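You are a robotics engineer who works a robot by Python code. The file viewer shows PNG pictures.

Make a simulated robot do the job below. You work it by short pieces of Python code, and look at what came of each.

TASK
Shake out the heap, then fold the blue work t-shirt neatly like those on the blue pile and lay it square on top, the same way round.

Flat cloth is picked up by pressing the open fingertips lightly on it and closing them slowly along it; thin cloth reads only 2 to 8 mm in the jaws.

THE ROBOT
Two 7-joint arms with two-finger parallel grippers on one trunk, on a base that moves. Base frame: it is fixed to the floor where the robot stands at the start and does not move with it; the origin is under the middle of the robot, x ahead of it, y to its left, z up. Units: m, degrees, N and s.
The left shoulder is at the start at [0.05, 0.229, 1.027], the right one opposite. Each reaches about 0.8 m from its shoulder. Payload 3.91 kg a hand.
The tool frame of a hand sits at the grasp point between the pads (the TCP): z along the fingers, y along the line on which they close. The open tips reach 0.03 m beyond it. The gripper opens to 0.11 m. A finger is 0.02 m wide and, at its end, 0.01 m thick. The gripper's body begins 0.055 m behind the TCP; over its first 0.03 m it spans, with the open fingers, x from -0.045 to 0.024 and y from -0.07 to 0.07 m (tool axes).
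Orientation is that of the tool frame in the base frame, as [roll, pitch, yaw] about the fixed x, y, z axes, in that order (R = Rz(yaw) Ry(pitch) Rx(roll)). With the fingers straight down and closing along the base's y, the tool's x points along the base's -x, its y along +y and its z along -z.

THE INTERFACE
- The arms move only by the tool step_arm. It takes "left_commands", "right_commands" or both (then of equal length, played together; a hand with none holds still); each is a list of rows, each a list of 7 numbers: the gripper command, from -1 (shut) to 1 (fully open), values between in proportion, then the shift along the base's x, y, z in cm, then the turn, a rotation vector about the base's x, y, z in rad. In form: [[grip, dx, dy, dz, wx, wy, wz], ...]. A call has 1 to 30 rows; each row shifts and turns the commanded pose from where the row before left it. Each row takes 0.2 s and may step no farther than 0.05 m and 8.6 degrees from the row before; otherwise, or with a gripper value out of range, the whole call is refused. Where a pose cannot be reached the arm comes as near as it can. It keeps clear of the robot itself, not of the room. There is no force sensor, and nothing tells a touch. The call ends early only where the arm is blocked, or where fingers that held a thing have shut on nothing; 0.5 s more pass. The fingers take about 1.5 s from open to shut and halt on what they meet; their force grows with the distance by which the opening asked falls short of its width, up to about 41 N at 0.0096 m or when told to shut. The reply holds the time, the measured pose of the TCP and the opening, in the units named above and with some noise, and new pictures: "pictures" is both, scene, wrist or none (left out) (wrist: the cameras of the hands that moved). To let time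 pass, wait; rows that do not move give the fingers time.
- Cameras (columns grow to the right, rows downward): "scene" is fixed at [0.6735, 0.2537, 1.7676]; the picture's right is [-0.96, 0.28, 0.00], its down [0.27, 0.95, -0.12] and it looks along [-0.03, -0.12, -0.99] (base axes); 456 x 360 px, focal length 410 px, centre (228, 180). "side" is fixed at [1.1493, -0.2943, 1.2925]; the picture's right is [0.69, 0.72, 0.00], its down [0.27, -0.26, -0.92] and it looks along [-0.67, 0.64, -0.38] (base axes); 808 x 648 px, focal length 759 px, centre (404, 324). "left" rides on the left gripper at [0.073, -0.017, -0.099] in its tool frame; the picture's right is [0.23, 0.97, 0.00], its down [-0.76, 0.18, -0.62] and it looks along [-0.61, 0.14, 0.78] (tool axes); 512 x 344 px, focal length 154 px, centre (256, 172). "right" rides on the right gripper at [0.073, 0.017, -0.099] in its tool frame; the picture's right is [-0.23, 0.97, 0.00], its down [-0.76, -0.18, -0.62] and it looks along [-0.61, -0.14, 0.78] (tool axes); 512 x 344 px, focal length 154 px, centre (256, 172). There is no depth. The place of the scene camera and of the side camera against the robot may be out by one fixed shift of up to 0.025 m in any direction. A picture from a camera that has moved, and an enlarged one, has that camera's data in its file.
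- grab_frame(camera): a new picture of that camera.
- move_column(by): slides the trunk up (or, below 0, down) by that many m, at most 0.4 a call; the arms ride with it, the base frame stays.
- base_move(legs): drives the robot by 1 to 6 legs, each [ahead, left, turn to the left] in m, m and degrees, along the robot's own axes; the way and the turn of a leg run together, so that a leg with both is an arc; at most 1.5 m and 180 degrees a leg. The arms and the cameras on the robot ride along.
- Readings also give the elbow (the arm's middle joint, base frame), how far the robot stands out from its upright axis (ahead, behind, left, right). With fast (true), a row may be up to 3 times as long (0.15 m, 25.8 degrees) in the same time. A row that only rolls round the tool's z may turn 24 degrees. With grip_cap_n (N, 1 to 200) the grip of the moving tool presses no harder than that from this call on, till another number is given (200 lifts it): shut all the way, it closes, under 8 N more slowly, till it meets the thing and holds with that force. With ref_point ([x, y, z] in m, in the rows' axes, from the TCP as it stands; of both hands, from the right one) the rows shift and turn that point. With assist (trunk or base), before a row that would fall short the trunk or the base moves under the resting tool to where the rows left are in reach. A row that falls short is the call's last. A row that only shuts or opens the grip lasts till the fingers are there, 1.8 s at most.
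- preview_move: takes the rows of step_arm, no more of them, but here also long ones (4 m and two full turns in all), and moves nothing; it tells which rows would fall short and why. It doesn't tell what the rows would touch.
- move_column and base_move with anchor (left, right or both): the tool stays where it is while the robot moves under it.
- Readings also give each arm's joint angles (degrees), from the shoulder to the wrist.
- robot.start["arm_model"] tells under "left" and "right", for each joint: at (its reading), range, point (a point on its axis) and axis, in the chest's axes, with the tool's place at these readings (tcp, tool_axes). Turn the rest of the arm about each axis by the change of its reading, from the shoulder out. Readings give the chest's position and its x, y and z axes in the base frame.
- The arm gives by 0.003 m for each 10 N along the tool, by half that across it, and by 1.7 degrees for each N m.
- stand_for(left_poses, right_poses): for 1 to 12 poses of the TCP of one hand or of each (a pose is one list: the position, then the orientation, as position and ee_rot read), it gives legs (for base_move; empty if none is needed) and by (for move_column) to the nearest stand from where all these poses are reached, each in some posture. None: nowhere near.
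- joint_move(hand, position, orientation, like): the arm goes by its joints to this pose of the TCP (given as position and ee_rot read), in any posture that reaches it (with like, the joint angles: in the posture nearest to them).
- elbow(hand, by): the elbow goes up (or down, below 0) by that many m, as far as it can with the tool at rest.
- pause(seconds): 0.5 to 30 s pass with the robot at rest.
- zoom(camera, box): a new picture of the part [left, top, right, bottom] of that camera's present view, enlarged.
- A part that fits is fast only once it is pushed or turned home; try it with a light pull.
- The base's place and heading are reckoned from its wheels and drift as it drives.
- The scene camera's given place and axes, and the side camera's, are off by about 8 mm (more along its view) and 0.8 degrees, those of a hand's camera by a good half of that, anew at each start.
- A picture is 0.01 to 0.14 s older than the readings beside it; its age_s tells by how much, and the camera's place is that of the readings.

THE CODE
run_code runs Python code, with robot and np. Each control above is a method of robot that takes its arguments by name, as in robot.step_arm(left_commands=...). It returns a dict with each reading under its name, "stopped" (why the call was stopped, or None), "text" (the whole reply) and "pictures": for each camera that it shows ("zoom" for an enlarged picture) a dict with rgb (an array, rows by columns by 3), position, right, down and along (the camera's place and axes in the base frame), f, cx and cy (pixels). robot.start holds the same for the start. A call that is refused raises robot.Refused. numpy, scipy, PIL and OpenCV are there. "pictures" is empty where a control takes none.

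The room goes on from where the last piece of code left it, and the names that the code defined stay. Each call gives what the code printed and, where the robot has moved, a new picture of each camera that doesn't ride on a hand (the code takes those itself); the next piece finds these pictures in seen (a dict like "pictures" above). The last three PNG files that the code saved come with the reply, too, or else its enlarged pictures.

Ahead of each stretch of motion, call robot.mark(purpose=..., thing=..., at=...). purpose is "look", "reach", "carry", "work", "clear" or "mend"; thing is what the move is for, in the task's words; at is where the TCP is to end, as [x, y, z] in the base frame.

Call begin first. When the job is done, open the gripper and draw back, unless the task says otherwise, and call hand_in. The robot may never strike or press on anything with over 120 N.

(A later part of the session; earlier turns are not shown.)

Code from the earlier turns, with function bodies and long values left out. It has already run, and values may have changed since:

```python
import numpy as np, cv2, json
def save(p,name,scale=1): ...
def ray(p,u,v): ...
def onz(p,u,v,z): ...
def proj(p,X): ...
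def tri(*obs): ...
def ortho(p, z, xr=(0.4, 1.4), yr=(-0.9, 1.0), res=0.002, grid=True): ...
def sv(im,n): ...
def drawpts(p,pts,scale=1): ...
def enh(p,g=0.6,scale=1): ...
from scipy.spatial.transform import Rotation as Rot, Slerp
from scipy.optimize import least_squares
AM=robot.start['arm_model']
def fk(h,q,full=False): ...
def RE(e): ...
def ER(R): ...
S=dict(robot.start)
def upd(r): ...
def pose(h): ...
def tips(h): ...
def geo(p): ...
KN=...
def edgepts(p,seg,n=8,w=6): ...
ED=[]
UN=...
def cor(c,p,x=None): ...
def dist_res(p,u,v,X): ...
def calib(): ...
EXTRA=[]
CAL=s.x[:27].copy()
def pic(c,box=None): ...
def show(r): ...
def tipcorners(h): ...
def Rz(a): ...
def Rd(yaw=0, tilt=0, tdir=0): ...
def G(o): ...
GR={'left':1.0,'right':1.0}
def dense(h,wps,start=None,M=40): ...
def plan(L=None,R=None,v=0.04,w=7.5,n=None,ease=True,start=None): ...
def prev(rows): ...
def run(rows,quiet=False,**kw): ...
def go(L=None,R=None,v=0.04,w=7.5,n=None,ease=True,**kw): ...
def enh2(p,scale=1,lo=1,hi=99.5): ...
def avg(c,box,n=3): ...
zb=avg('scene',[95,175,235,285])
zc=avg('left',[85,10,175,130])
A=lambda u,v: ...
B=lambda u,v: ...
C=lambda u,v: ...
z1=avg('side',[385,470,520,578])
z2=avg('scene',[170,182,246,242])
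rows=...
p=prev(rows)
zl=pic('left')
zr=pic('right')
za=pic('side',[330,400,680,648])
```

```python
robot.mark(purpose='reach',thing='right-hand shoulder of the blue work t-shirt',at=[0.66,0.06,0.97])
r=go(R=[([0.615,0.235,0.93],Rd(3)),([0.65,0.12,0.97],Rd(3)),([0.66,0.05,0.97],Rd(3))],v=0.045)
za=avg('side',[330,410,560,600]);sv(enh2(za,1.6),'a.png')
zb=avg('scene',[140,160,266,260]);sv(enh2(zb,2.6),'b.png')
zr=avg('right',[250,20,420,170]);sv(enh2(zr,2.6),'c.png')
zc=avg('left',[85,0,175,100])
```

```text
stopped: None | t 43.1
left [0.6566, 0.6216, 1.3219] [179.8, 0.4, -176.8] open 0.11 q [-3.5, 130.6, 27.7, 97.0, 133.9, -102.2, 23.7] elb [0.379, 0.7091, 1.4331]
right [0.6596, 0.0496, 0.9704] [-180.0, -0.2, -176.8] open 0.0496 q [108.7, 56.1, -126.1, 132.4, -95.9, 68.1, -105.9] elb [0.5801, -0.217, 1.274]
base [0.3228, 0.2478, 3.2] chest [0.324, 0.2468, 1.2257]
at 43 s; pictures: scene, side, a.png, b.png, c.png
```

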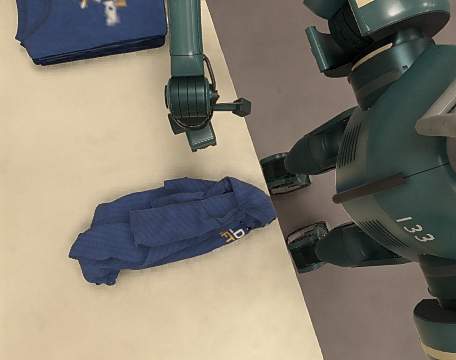

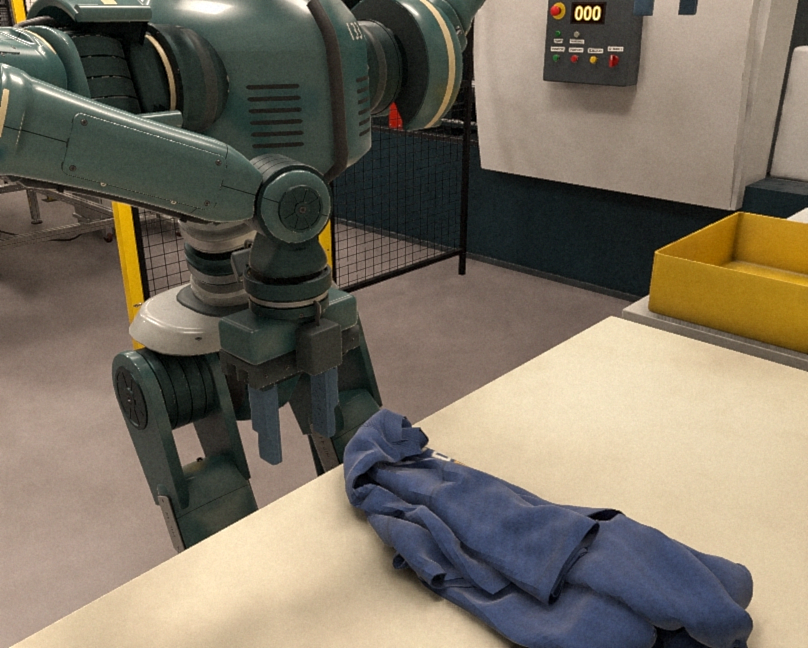

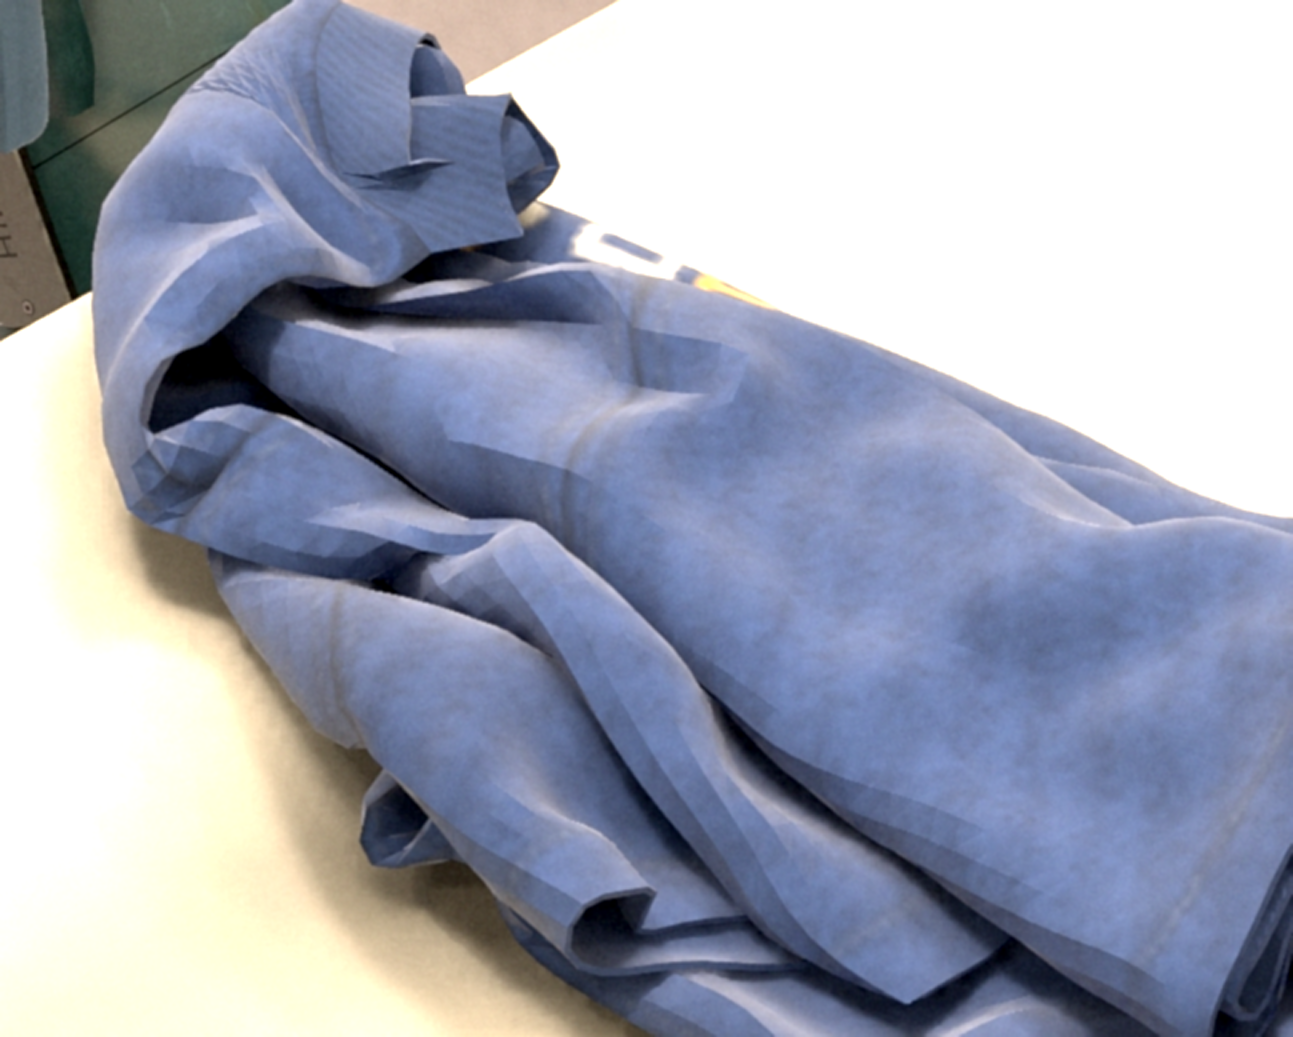

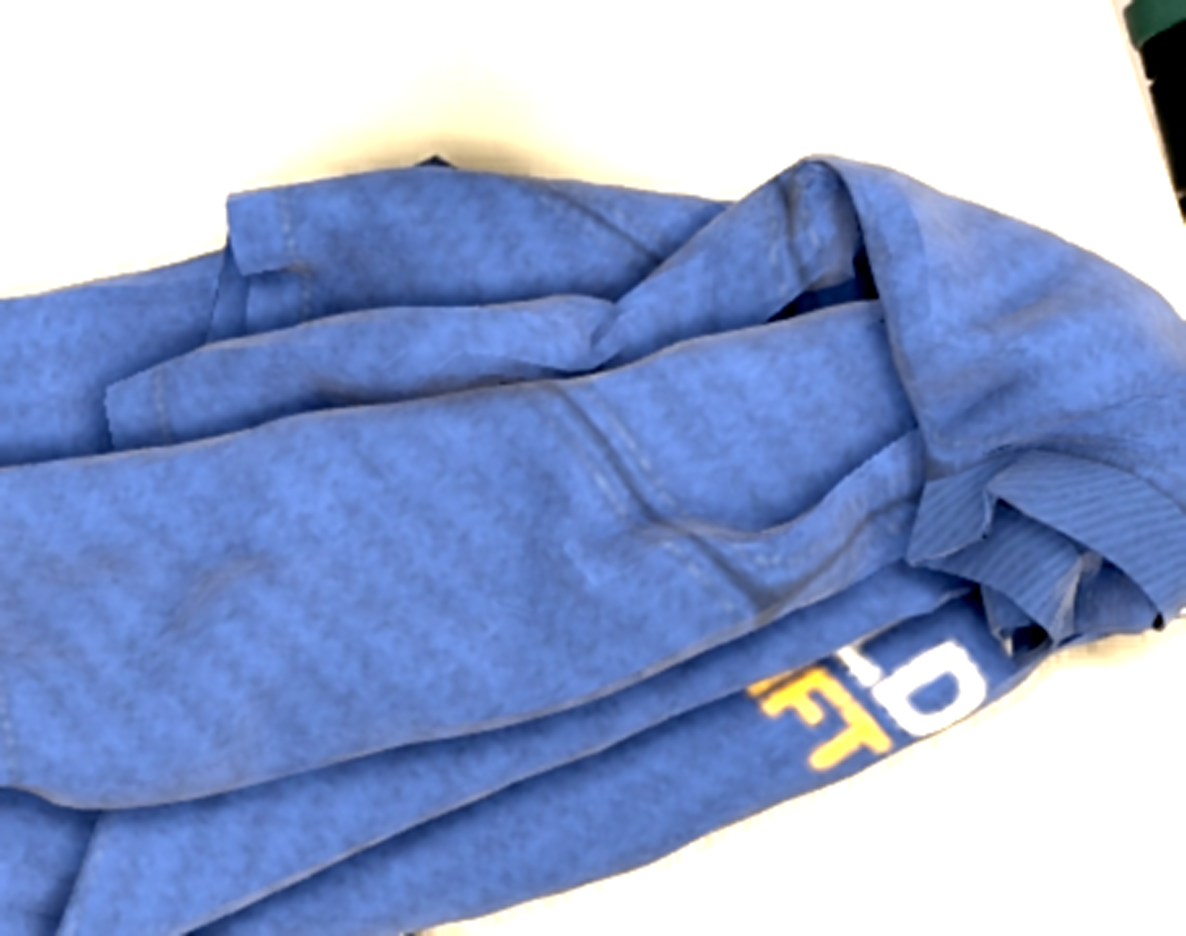

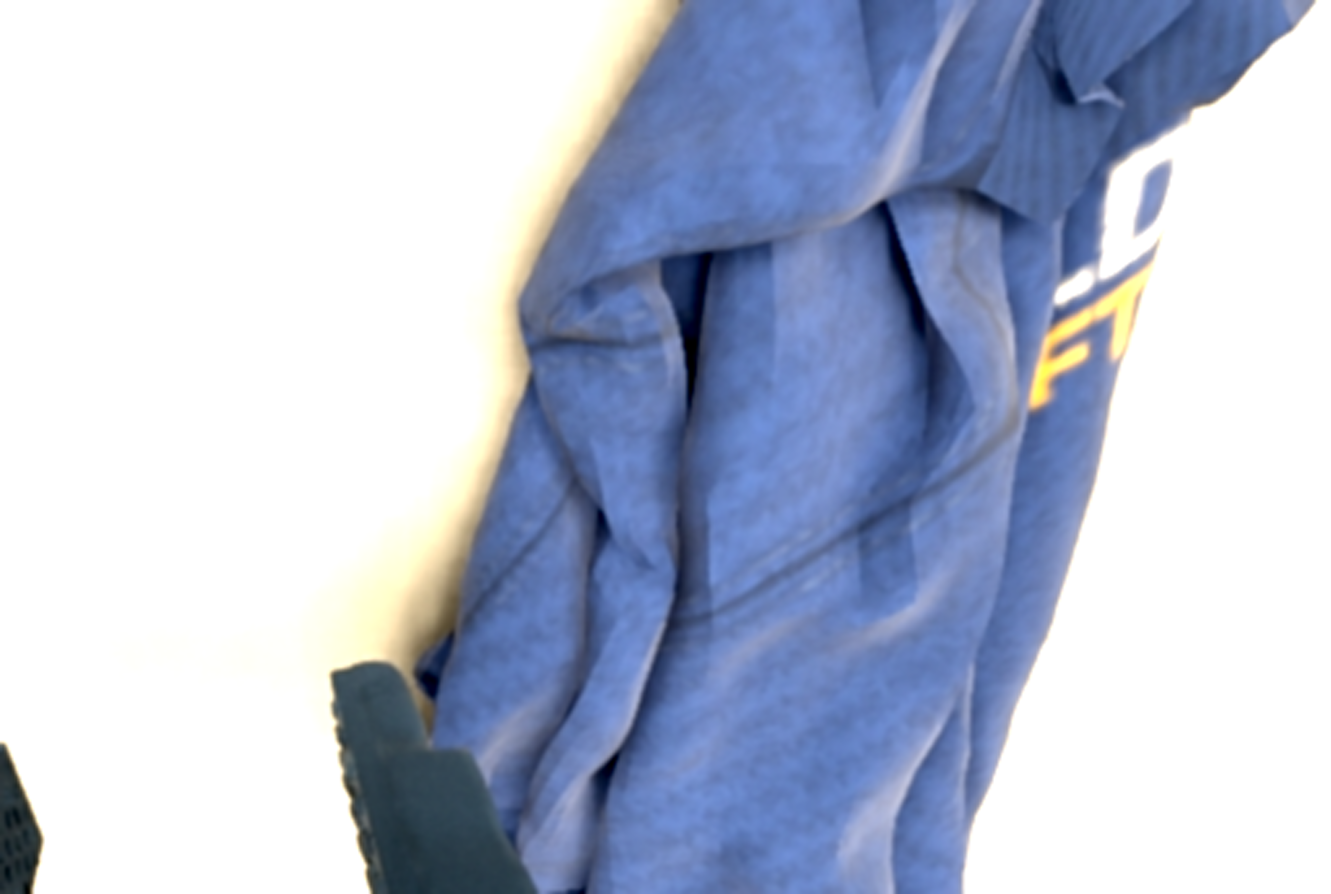

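```python
A=lambda u,v:(za,u/1.6,v/1.6);B=lambda u,v:(zb,u/2.6,v/2.6);D=lambda u,v:(zr,u/2.6,v/2.6)
print('B shoulder',tri(A(640,283),B(765,612),D(1015,422)))
print('B seam mid',tri(A(637,390),B(665,525),D(920,497)))
print('B seam -y',tri(A(572,520),B(560,385),D(690,620)))
print('A T',tri(A(160,497),B(800,175),D(545,335)))
print('A seam +y',tri(A(255,418),B(800,285),D(675,340)))
print('A ridge',tri(A(520,525),B(590,345),D(665,570)))
print('A low seam',tri(A(345,740),B(540,182),D(462,620)))
print('collar corner',tri(A(520,237),B(908,560),D(1045,218)))
print('table-side D', tri(B(800,285),D(675,340)))
def chestT():
    return np.array(S['chest position']),np.array(S['chest axes']).T
def ik(h,p,R,q0,chest=None,wq=0.002):
    c,Cr=chest if chest is not None else chestT()
    pc=Cr.T@(np.asarray(p)-c);Rc=Cr.T@R
    lo,hi=np.array(AM[h]['range']).T
    def f(q):
        a,b=fk(h,q);return np.r_[(a-pc)*100,Rot.from_matrix(b@Rc.T).as_rotvec()*20,(q-np.array(q0))*wq]
    s=least_squares(f,np.clip(q0,lo+1.1,hi-1.1),bounds=(lo+1,hi-1));e=f(s.x)
    return s.x,np.linalg.norm(e[:3])/100,np.degrees(np.linalg.norm(e[3:6])/20)
for q0 in ([90,20,-120,110,-110,60,-60],[90,20,-120,110,70,-60,120],[60,40,-90,110,70,-60,100]):
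    for yaw in (0,90):
        print(yaw,ik('left',[0.69,0.29,0.95],Rd(yaw),q0))
```

```text
B shoulder (array([0.6659, 0.2451, 0.834 ]), [0.0025, 0.0033, 0.0029])
B seam mid (array([0.6831, 0.2236, 0.831 ]), [0.0011, 0.0047, 0.0054])
B seam -y (array([0.7034, 0.1807, 0.8292]), [0.0033, 0.0008, 0.0032])
A T (array([0.6317, 0.1429, 0.8167]), [0.0027, 0.0019, 0.0042])
A seam +y (array([0.6365, 0.1686, 0.8248]), [0.0029, 0.0047, 0.003])
A ridge (array([0.6929, 0.1746, 0.8247]), [0.0056, 0.0017, 0.0047])
A low seam (array([0.699 , 0.1263, 0.8082]), [0.0031, 0.004, 0.005])
collar corner (array([0.6291, 0.2435, 0.8278]), [0.0042, 0.0029, 0.0054])
table-side D (array([0.6387, 0.171 , 0.8113]), [0.0009, 0.0009])
0 (array([  95.3577,   17.2814, -111.7379,  108.6028,  -91.5203,   69.2947,
        -92.5701]), np.float64(3.7463790681283947e-06), np.float64(0.002240859714364029))
90 (array([  94.5353,   17.6007, -110.8601,  108.6243,  -92.1116,   70.163 ,
         -2.5938]), np.float64(4.52472996157226e-06), np.float64(0.0023488863247643653))
0 (array([  95.349 ,   17.2866, -111.7407,  108.5908,   88.4833,  -69.2968,
         87.4093]), np.float64(3.7480815930210735e-06), np.float64(0.002241727534230587))
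90 (array([ 63.9371,  20.0069, -78.3844, 108.6118,  67.3317, -99.4188,
       171.    ]), np.float64(2.1405524091525416e-05), np.float64(0.010301590910469187))
0 (array([ 78.274 ,  20.9397, -93.5842, 108.5918,  77.129 , -86.2043,
        85.2332]), np.float64(2.4474766297006658e-06), np.float64(0.0014533275298696682))
90 (array([ 63.9166,  20.0029, -78.3635, 108.6151,  67.3147, -99.4381,
       171.    ]), np.float64(1.0911278283190822e-05), np.float64(0.0052095851947888995))
at 43 s; pictures: none, as the robot has not moved
```

```python
def raw(c,box): return robot.zoom(camera=c,box=list(box))['pictures']['zoom']
k1=raw('side',[230,380,365,488]);k2=raw('scene',[165,100,241,160])
sv(drawpts(cor('side',k1),[(t,'') for t in tips('right')],1.3),'a.png');sv(drawpts(cor('scene',k2),[(t,'') for t in tips('right')],2.4),'b.png')
RA=geo(raw('side',[330,410,560,600]));RB=geo(raw('scene',[140,160,266,260]));RD=geo(raw('right',[250,20,420,170]))
rc=raw('left',[85,0,175,100]);RC=geo(rc);sv(enh2(rc,2.4),'c.png')
K0=geo(raw('side',[400,100,700,300]));K1=geo(raw('side',[460,420,700,600]))
```

```text
at 43 s; pictures: a.png, b.png, c.png
```

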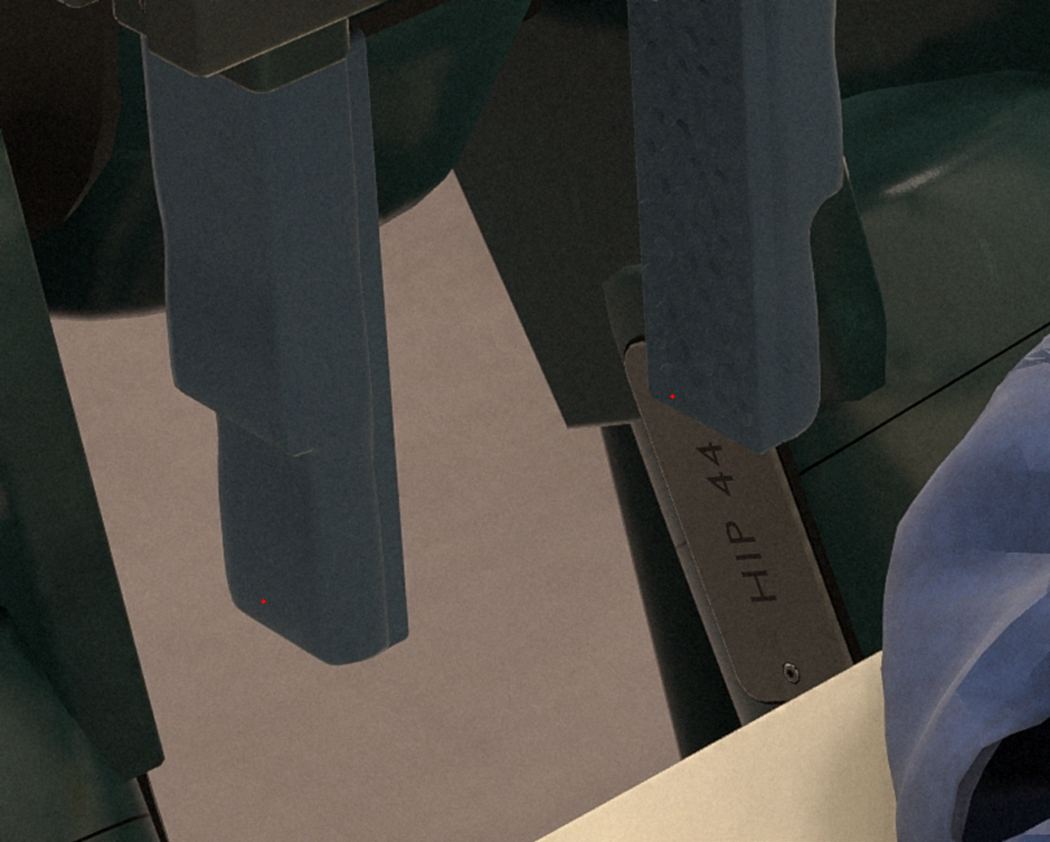

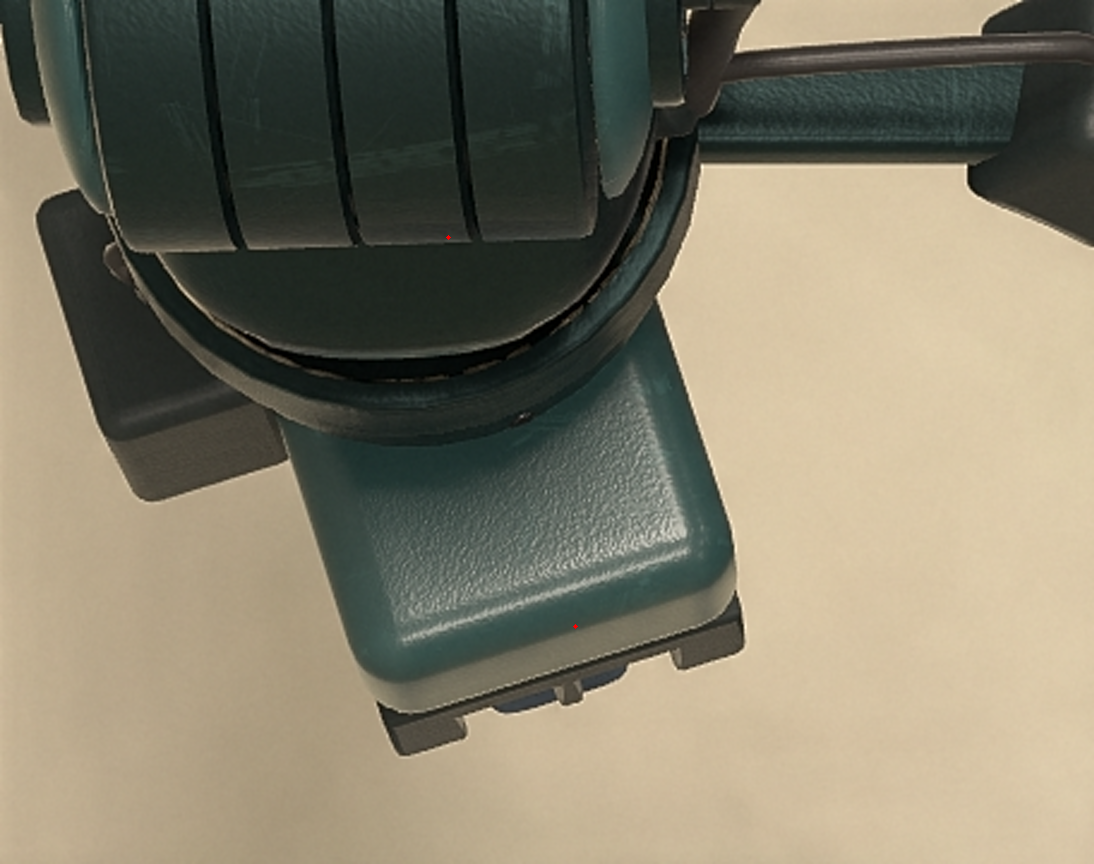

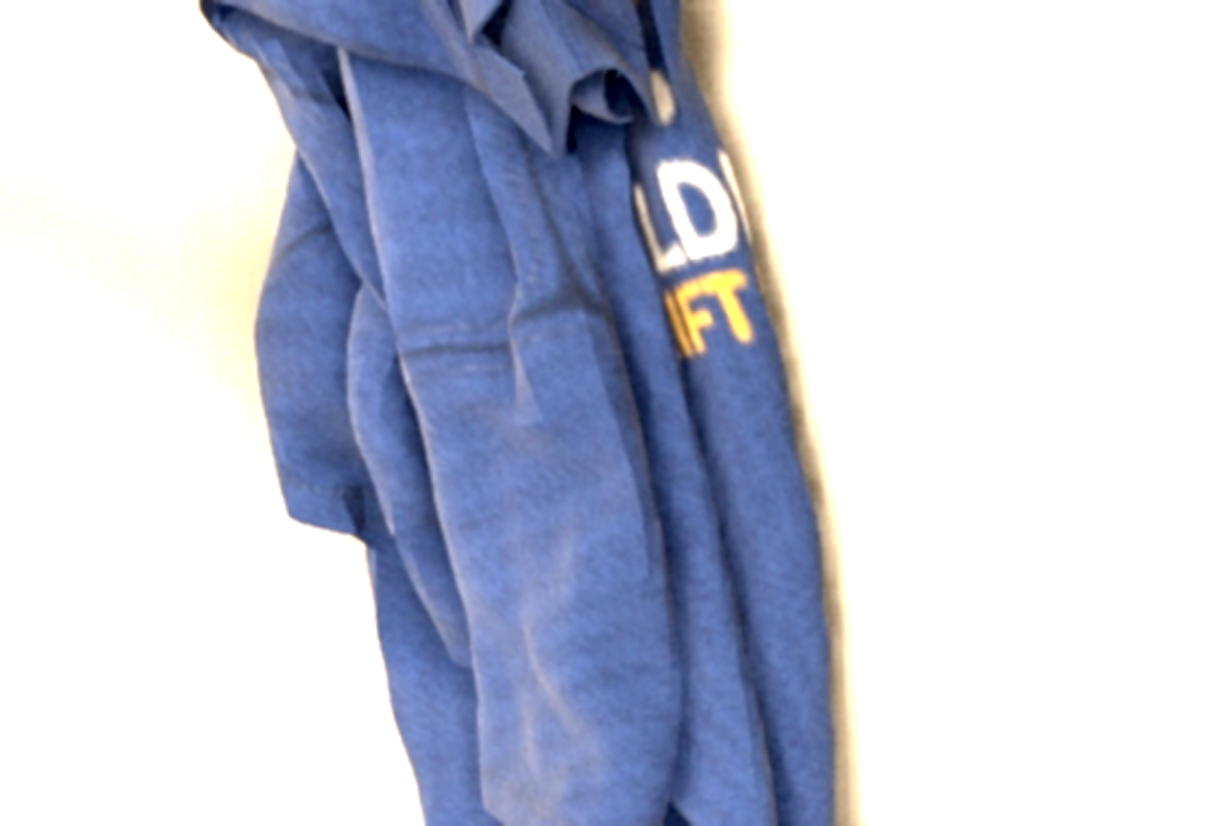

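```python
def mk(p,e,o):
    R=RE(e);return [np.array(p)+R@np.array([0,s*(o/2+0.005),0.03]) for s in(-1,1)]
KN=[k if len(k)==6 else k+(0,) for k in KN]
t=mk([0.6787,0.257,1.1047],[-179.8,0.2,-176.6],0.11);KN+=[('side',K0,131/1.5,760/1.5,t[0],1),('side',K0,439/1.5,650/1.5,t[1],1)]
t=mk([0.6561,0.6207,1.1219],[179.8,0.4,-176.7],0.11);KN+=[('side',K0,902/1.5,441/1.5,t[0],1),('side',K0,1072/1.5,384/1.5,t[1],1)]
t=mk([0.7917,0.2826,0.8277],[-179.9,-0.1,89.8],0.1038);KN+=[('side',K1,267/1.3,392/1.3,t[0],1),('side',K1,671/1.3,618/1.3,t[1],1)]
t=tips('right');KN+=[('side',geo(k1),320/1.3,620/1.3,t[0],1),('side',geo(k1),733/1.3,410/1.3,t[1],1),('scene',geo(k2),550/2.4,665/2.4,t[1],1)]
for d in (RC,RD): d['ep']=1
UN+=[[('side',RA,520/1.6,237/1.6),('scene',RB,908/2.6,560/2.6),('right',RD,1045/2.6,218/2.6),('left',RC,558/2.4,153/2.4)],
     [('side',RA,640/1.6,283/1.6),('scene',RB,765/2.6,608/2.6),('right',RD,1012/2.6,425/2.6),('left',RC,588/2.4,302/2.4)],
     [('side',RA,637/1.6,390/1.6),('scene',RB,675/2.6,528/2.6),('left',RC,512/2.4,322/2.4)],
     [('scene',RB,228/2.6,195/2.6),('left',RC,290/2.4,515/2.4),('side',RA,585/1.6,905/1.6)]]
EP=1;NEP=1;OD=np.zeros((NEP+1,3));PIV=np.array([0.7,0.2,0])
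def t2w(X,od): return Rz(np.degrees(od[2]))@(np.asarray(X)-PIV)+PIV+np.r_[od[:2],0]
def w2t(X,od): return Rz(-np.degrees(od[2]))@(np.asarray(X)-PIV-np.r_[od[:2],0])+PIV
def camT(q,od,inv=False):
    q=dict(q);R=Rz(np.degrees(od[2])*(-1 if inv else 1))
    q['position']=(w2t if inv else t2w)(q['position'],od)
    for k in('right','down','along'): q[k]=R@q[k]
    return q
def calib():
    X0=[tri(*[(p,u,v) for c,p,u,v in ob])[0] for ob in UN];n0=30+3*NEP
    def res(x):
        r=[];od=np.r_[np.zeros(3),x[30:n0]].reshape(-1,3)
        cw=lambda c,p: camT(cor(c,p,x),od[p.get('ep',0)]) if c in('left','right') else cor(c,p,x)
        for i in range(4):
            s=1 if i<2 else 0.55
            r+=list(x[6*i:6*i+3]/(np.array([0.005,0.005,0.008])*s));r+=list(x[6*i+3:6*i+6]/(0.009*s))
        r+=list(x[24:27]/0.012)
        r+=list((np.diff(od,axis=0)/np.array([0.012,0.012,0.015])).ravel())
        for c,p,u,v,X,e in KN: r+=list(dist_res(cw(c,p),u,v,t2w(X,od[e]))/0.0025)
        x0,sl,h=x[27:30]
        for c,p,u,v in ED:
            o,d=ray(cw(c,p),u,v);n=np.cross(d,[sl,1,0]);n/=np.linalg.norm(n)
            r.append((np.array([x0,0,h])-o)@n/(0.002 if c in('scene','side') else 0.005))
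        for j,ob in enumerate(UN):
            for c,p,u,v in ob: r+=list(dist_res(cw(c,p),u,v,x[n0+3*j:n0+3+3*j])/(0.002 if j!=5 else 0.005))
        for f in EXTRA: r+=list(f(x))
        return np.array(r)
    s=least_squares(res,np.r_[CAL,0.55,-0.04,0.795,OD[1:].ravel(),np.ravel(X0)],loss='soft_l1',max_nfev=25)
    return s,np.sqrt(np.diag(np.linalg.inv(s.jac.T@s.jac)))
s,sd=calib();CAL=s.x[:27].copy();OD[1:]=s.x[30:30+3*NEP].reshape(-1,3)
print(s.cost,s.x[:24].reshape(4,6),s.x[24:27],s.x[27:30],sd[27:30],OD,sd[30:33],sep='\n')
def fix(c,p):
    q=cor(c,p)
    return camT(q,OD[EP],True) if c in('scene','side') else q
def pic(c,box=None):
    p=raw(c,list(map(int,box))) if box is not None else robot.grab_frame(camera=c)['pictures'][c]
    q=fix(c,p);q['raw']=dict(geo(p),ep=EP);return q
za,zb,zr=fix('side',RA),fix('scene',RB),fix('right',RD)
print('B shoulder',tri(A(640,283),B(765,608),D(1012,425),(fix('left',RC),588/2.4,302/2.4)))
print('B seam mid',tri(A(637,390),B(675,528)))
print('A T',tri(A(160,497),B(800,175),D(545,335)))
print('A seam +y',tri(A(255,418),B(800,285),D(675,340)))
```

```text
11.761648566906693
[[ 0.0014  0.      0.0038  0.0003  0.0053 -0.0186]
 [ 0.0008 -0.0011  0.0002  0.0024  0.0083  0.0049]
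 [ 0.0007  0.0006 -0.001  -0.0006  0.0013 -0.0002]
 [ 0.0021  0.002  -0.0005 -0.001   0.0011  0.0035]]
[-0.0076  0.0079 -0.0021]
[ 0.5501 -0.0462  0.7969]
[0.0018 0.0042 0.0022]
[[ 0.      0.      0.    ]
 [ 0.0046  0.0045 -0.0022]]
[0.0023 0.0024 0.0061]
B shoulder (array([0.6633, 0.2411, 0.838 ]), [0.0031, 0.0005, 0.0009, 0.0021])
B seam mid (array([0.6799, 0.2175, 0.8325]), [0.0003, 0.0003])
A T (array([0.629 , 0.1399, 0.8207]), [0.0006, 0.001, 0.0012])
A seam +y (array([0.6337, 0.1653, 0.8292]), [0.0043, 0.0029, 0.0015])
at 43 s; pictures: none, as the robot has not moved
```

```python
TZ=0.797
def T(tip,R,g=None): return (np.array(tip,float)-0.03*R[:,2],R,g)
def shut(hs,n=6,cap=None,to=-1):
    rows={h:[[float(g),0,0,0,0,0,0] for g in np.linspace(GR[h],to,n+1)[1:]] for h in hs}
    return rows
Ra=Rd(8,15,98)
robot.mark(purpose='reach',thing='right-hand shoulder of the blue work t-shirt',at=T([0.638,0.147,0.813],Ra)[0].tolist())
r=go(R=[T([0.64,0.13,0.89],Ra,G(0.04)),T([0.638,0.147,0.813],Ra,G(0.038))],v=0.03)
za=pic('side',[310,420,480,560]);sv(enh2(za,1.3),'a.png')
r=run({'right':[[-1,0,0,0,0,0,0]]})
za=pic('side',[310,420,480,560]);sv(enh2(za,1.3),'b.png')
zr=pic('right',[170,60,360,200]);sv(enh2(zr,2),'c.png')
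```

```text
stopped: None | t 45.0
left [0.6567, 0.6215, 1.3218] [179.8, 0.4, -176.8] open 0.11 q [-3.5, 130.6, 27.6, 97.0, 133.9, -102.2, 23.7] elb [0.379, 0.7091, 1.4331]
right [0.6394, 0.1391, 0.8411] [165.3, -0.1, -171.9] open 0.0391 q [83.9, 41.9, -126.7, 120.8, -115.4, 44.1, -98.2] elb [0.636, -0.1611, 1.189]
base [0.3228, 0.2477, 3.2] chest [0.3241, 0.2467, 1.226]
stopped: None | t 45.9
left [0.6567, 0.6215, 1.3217] [179.8, 0.4, -176.7] open 0.11 q [-3.5, 130.6, 27.6, 97.0, 133.9, -102.2, 23.7] elb [0.379, 0.7091, 1.4331]
right [0.6398, 0.1394, 0.8413] [165.0, 0.0, -171.9] open 0.0022 q [83.9, 42.1, -126.7, 120.8, -115.6, 43.9, -98.2] elb [0.6359, -0.1608, 1.188]
base [0.3228, 0.2477, 3.2] chest [0.3241, 0.2468, 1.226]
at 46 s; pictures: scene, side, a.png, b.png, c.png
```

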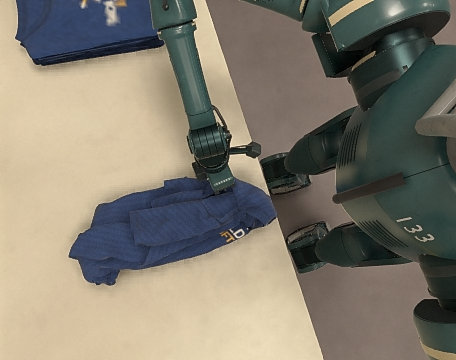

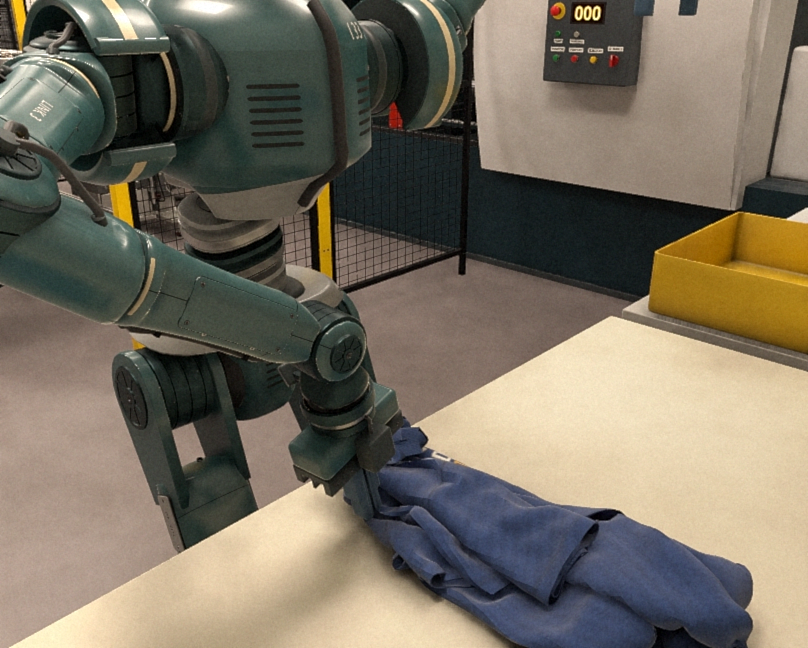

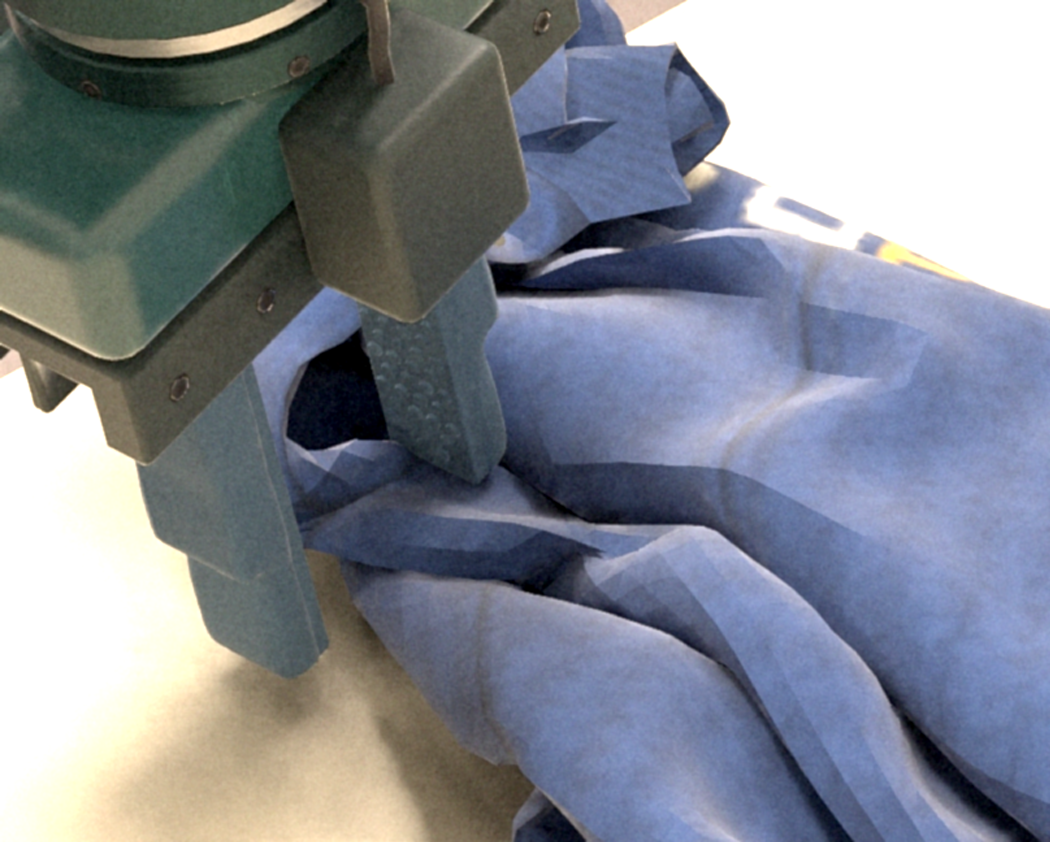

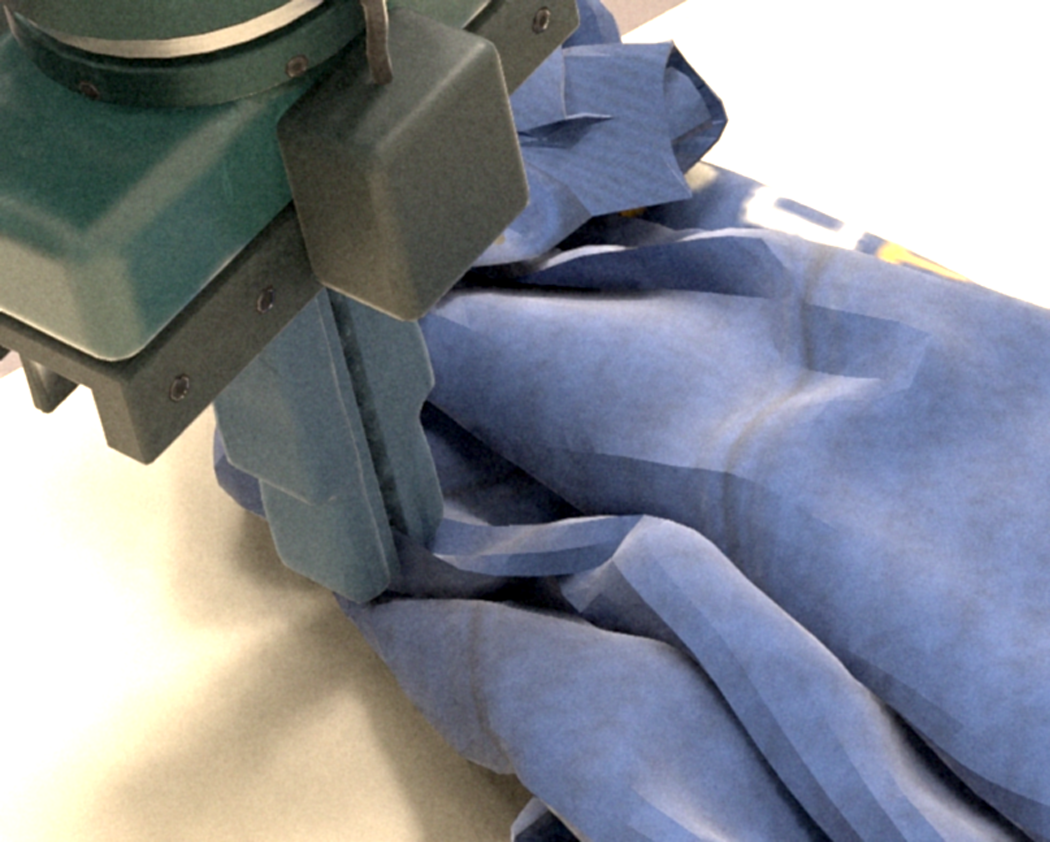

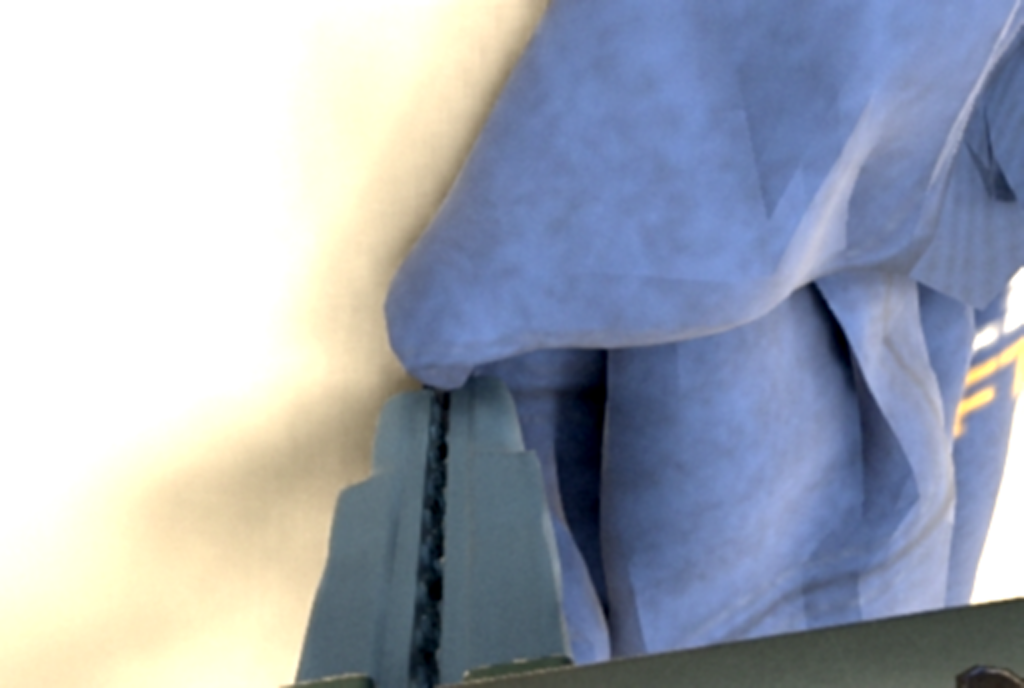

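```python
robot.mark(purpose='work',thing='blue work t-shirt: draw the right-hand shoulder aside',at=[0.665,0.07,0.875])
r=go(R=[([0.645,0.12,0.865],Rd(0,12,90)),([0.665,0.07,0.875],Rd(-20,10,70))],v=0.025)
za=avg('side',[260,390,540,610]);sv(enh2(za,1.6),'a.png')
zb=avg('scene',[140,150,280,260]);sv(enh2(zb,2.6),'b.png')
zr=pic('right',[190,70,400,210]);sv(enh2(zr,2.4),'c.png')
```

```text
stopped: None | t 47.4
left [0.6568, 0.6217, 1.3216] [179.8, 0.4, -176.7] open 0.11 q [-3.5, 130.6, 27.6, 97.0, 133.9, -102.2, 23.7] elb [0.379, 0.7091, 1.4331]
right [0.6649, 0.07, 0.8752] [170.2, 0.0, 160.0] open 0.0019 q [88.1, 55.6, -124.2, 125.8, -115.8, 52.7, -79.3] elb [0.5878, -0.215, 1.208]
base [0.3228, 0.2478, 3.2] chest [0.3242, 0.2468, 1.226]
at 48 s; pictures: scene, side, a.png, b.png, c.png
```

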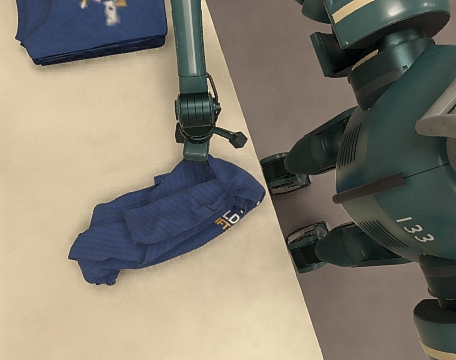

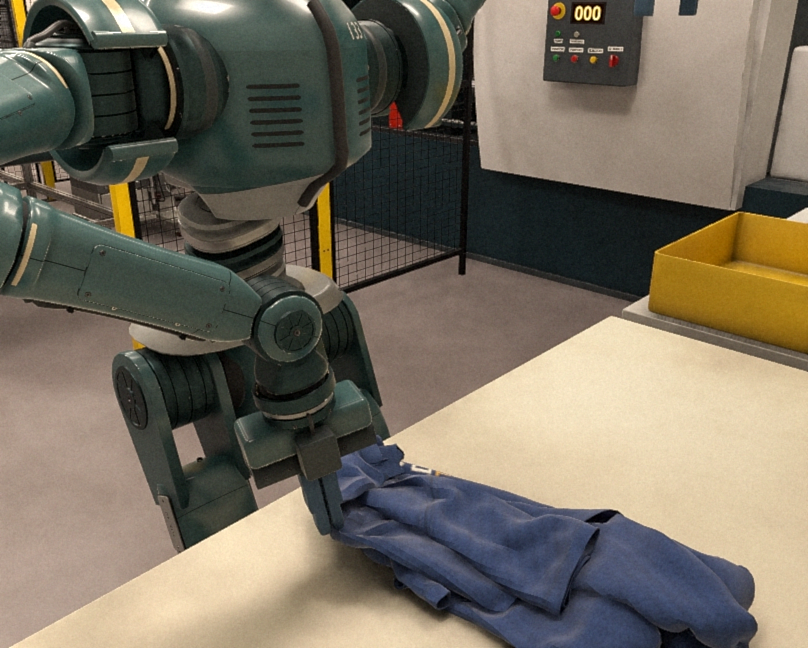

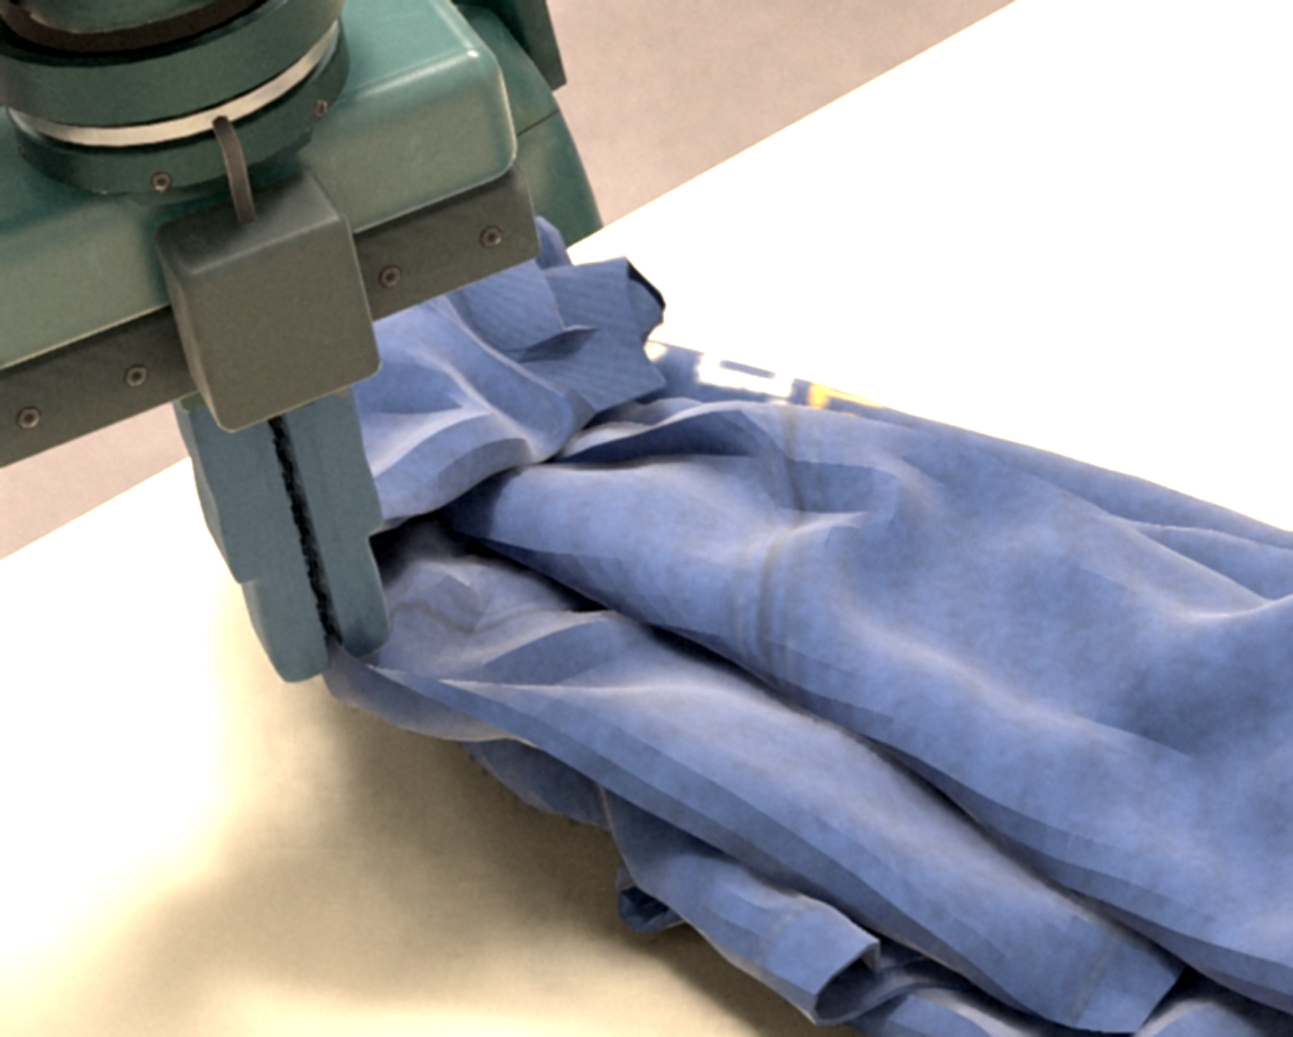

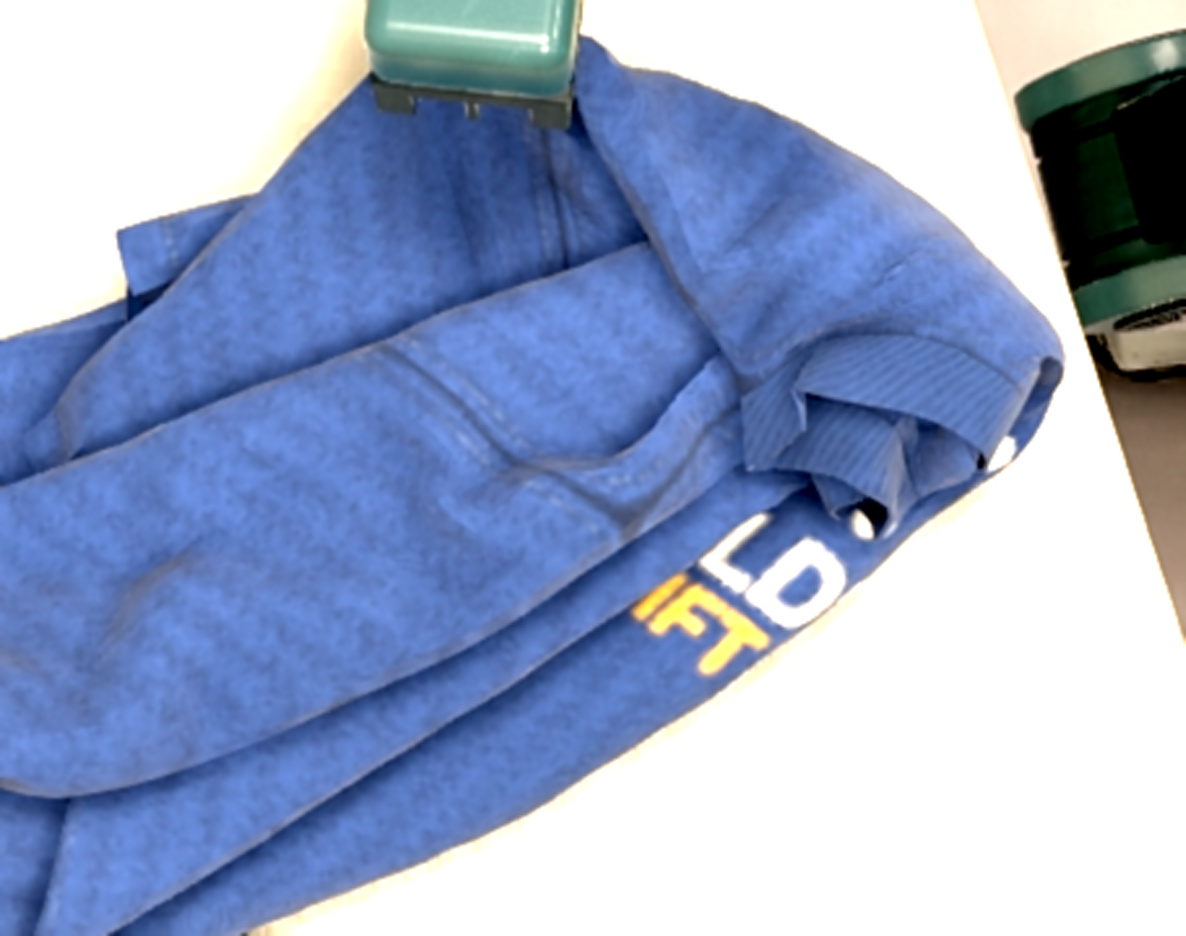

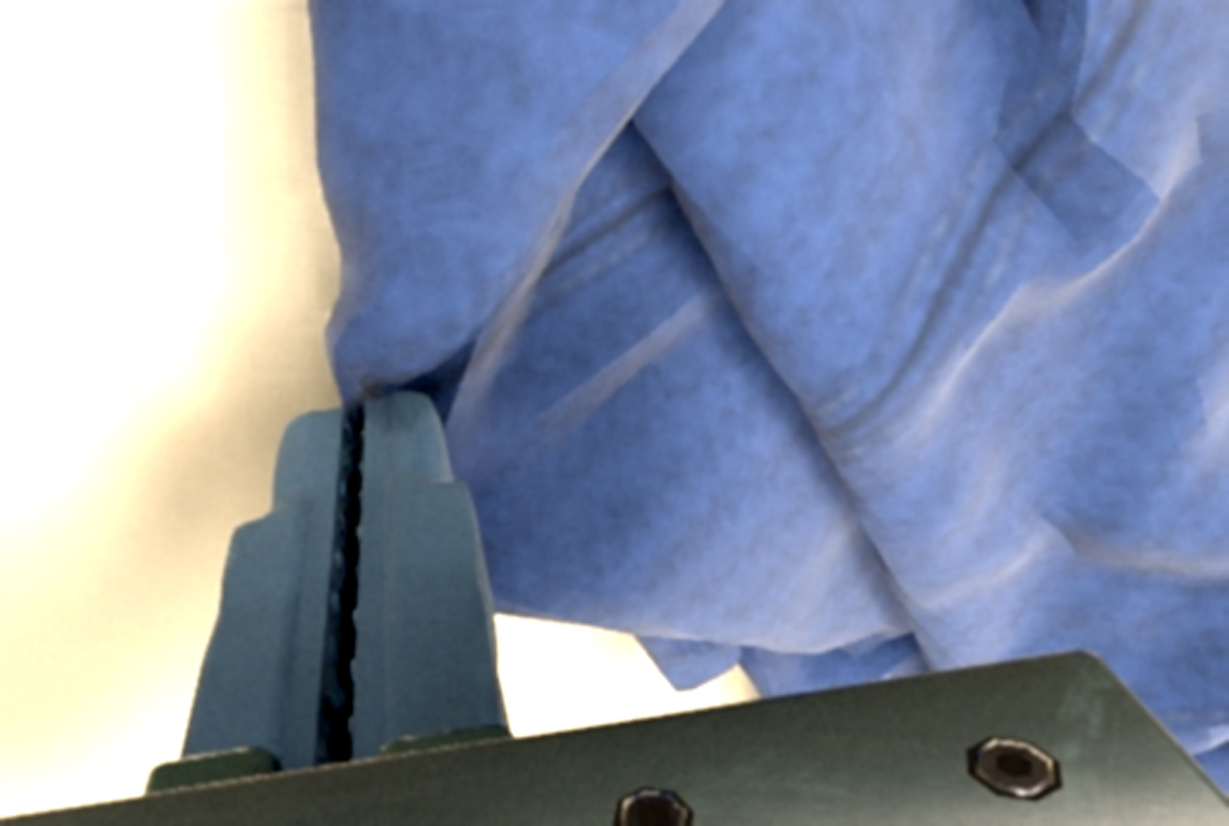

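```python
Bs,e=tri(A(790,410),B(625,535));print(Bs,e)
print(onz(zb,430/2.6,665/2.6,Bs[2]),onz(zb,725/2.6,420/2.6,Bs[2]),tri(A(797,515),B(522,470)))
Rb=Rd(8,15,-82)
hov=T([Bs[0]+0.008,Bs[1]+0.012,0.92],Rb)[0]
q,ep,er=ik('left',hov,Rb,[90,25,-120,110,-100,55,-85]);print(q,ep,er)
# path of a straight joint interpolation, to check it against the room and the other hand
c,Cr=chestT();q0=np.array(S['left_joint angles'])
for t_ in np.linspace(0,1,9):
    p_,R_,pp=fk('left',q0+(q-q0)*t_,True);print(round(t_,2),Cr@p_+c,'elbow',Cr@pp[3]+c,'wrist',Cr@pp[5]+c)
```

```text
[0.6719 0.21   0.8383] [0.0017, 0.0017]
[0.7315 0.231  0.8383] [0.6397 0.1883 0.8383] (array([0.695 , 0.1866, 0.8328]), [0.0006, 0.0006])
[  93.2787   15.58   -111.0086  110.3993  -97.2179   55.2957  -78.8045] 1.108417959266146e-06 0.00037550236374001814
0.0 [0.6567 0.6216 1.3216] elbow [0.379  0.709  1.4333] wrist [0.6556 0.621  1.5116]
0.12 [0.7065 0.759  1.2764] elbow [0.3445 0.7543 1.3675] wrist [0.6326 0.7237 1.4478]
0.25 [0.757  0.8382 1.2254] elbow [0.3414 0.7815 1.2902] wrist [0.6349 0.7718 1.3549]
0.38 [0.8313 0.8166 1.1888] elbow [0.3713 0.7886 1.2174] wrist [0.6668 0.7566 1.2626]
0.5 [0.9021 0.6806 1.1819] elbow [0.4281 0.7751 1.1636] wrist [0.7128 0.6841 1.1968]
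0.62 [0.903  0.4666 1.1846] elbow [0.4997 0.7424 1.1389] wrist [0.7469 0.5731 1.1655]
0.75 [0.8085 0.2709 1.1455] elbow [0.5712 0.693  1.1464] wrist [0.7493 0.451  1.1575]
0.88 [0.6966 0.1906 1.044 ] elbow [0.6283 0.6309 1.1821] wrist [0.7183 0.3456 1.1517]
1.0 [0.6788 0.2296 0.949 ] elbow [0.6608 0.5604 1.2363] wrist [0.672  0.2784 1.1325]
at 48 s; pictures: none, as the robot has not moved
```

```python
hov=np.array([0.68,0.27,0.95]);q,ep,er=ik('left',hov,Rb,q)
robot.mark(purpose='reach',thing='left-hand shoulder of the blue work t-shirt',at=hov.tolist())
try:
    r=upd(robot.joint_move(hand='left',position=hov.tolist(),orientation=ER(Rb).tolist(),like=q.tolist()));show(r)
    zl=pic('left',[100,20,360,200]);sv(enh2(zl,2.4),'a.png')
except robot.Refused as e: print('refused',e)
```

```text
stopped: None | t 54.2
left [0.6797, 0.2696, 0.9502] [-164.9, -0.1, -172.1] open 0.11 q [92.9, 23.6, -111.0, 114.9, -98.0, 56.0, -82.5] elb [0.6469, 0.6011, 1.2341]
right [0.6648, 0.07, 0.8755] [170.1, 0.0, 159.7] open 0.0022 q [88.1, 55.7, -124.2, 125.9, -115.9, 52.7, -79.0] elb [0.588, -0.215, 1.209]
base [0.3228, 0.2477, 3.2] chest [0.3241, 0.2468, 1.2261]
at 54 s; pictures: scene, side, a.png
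```

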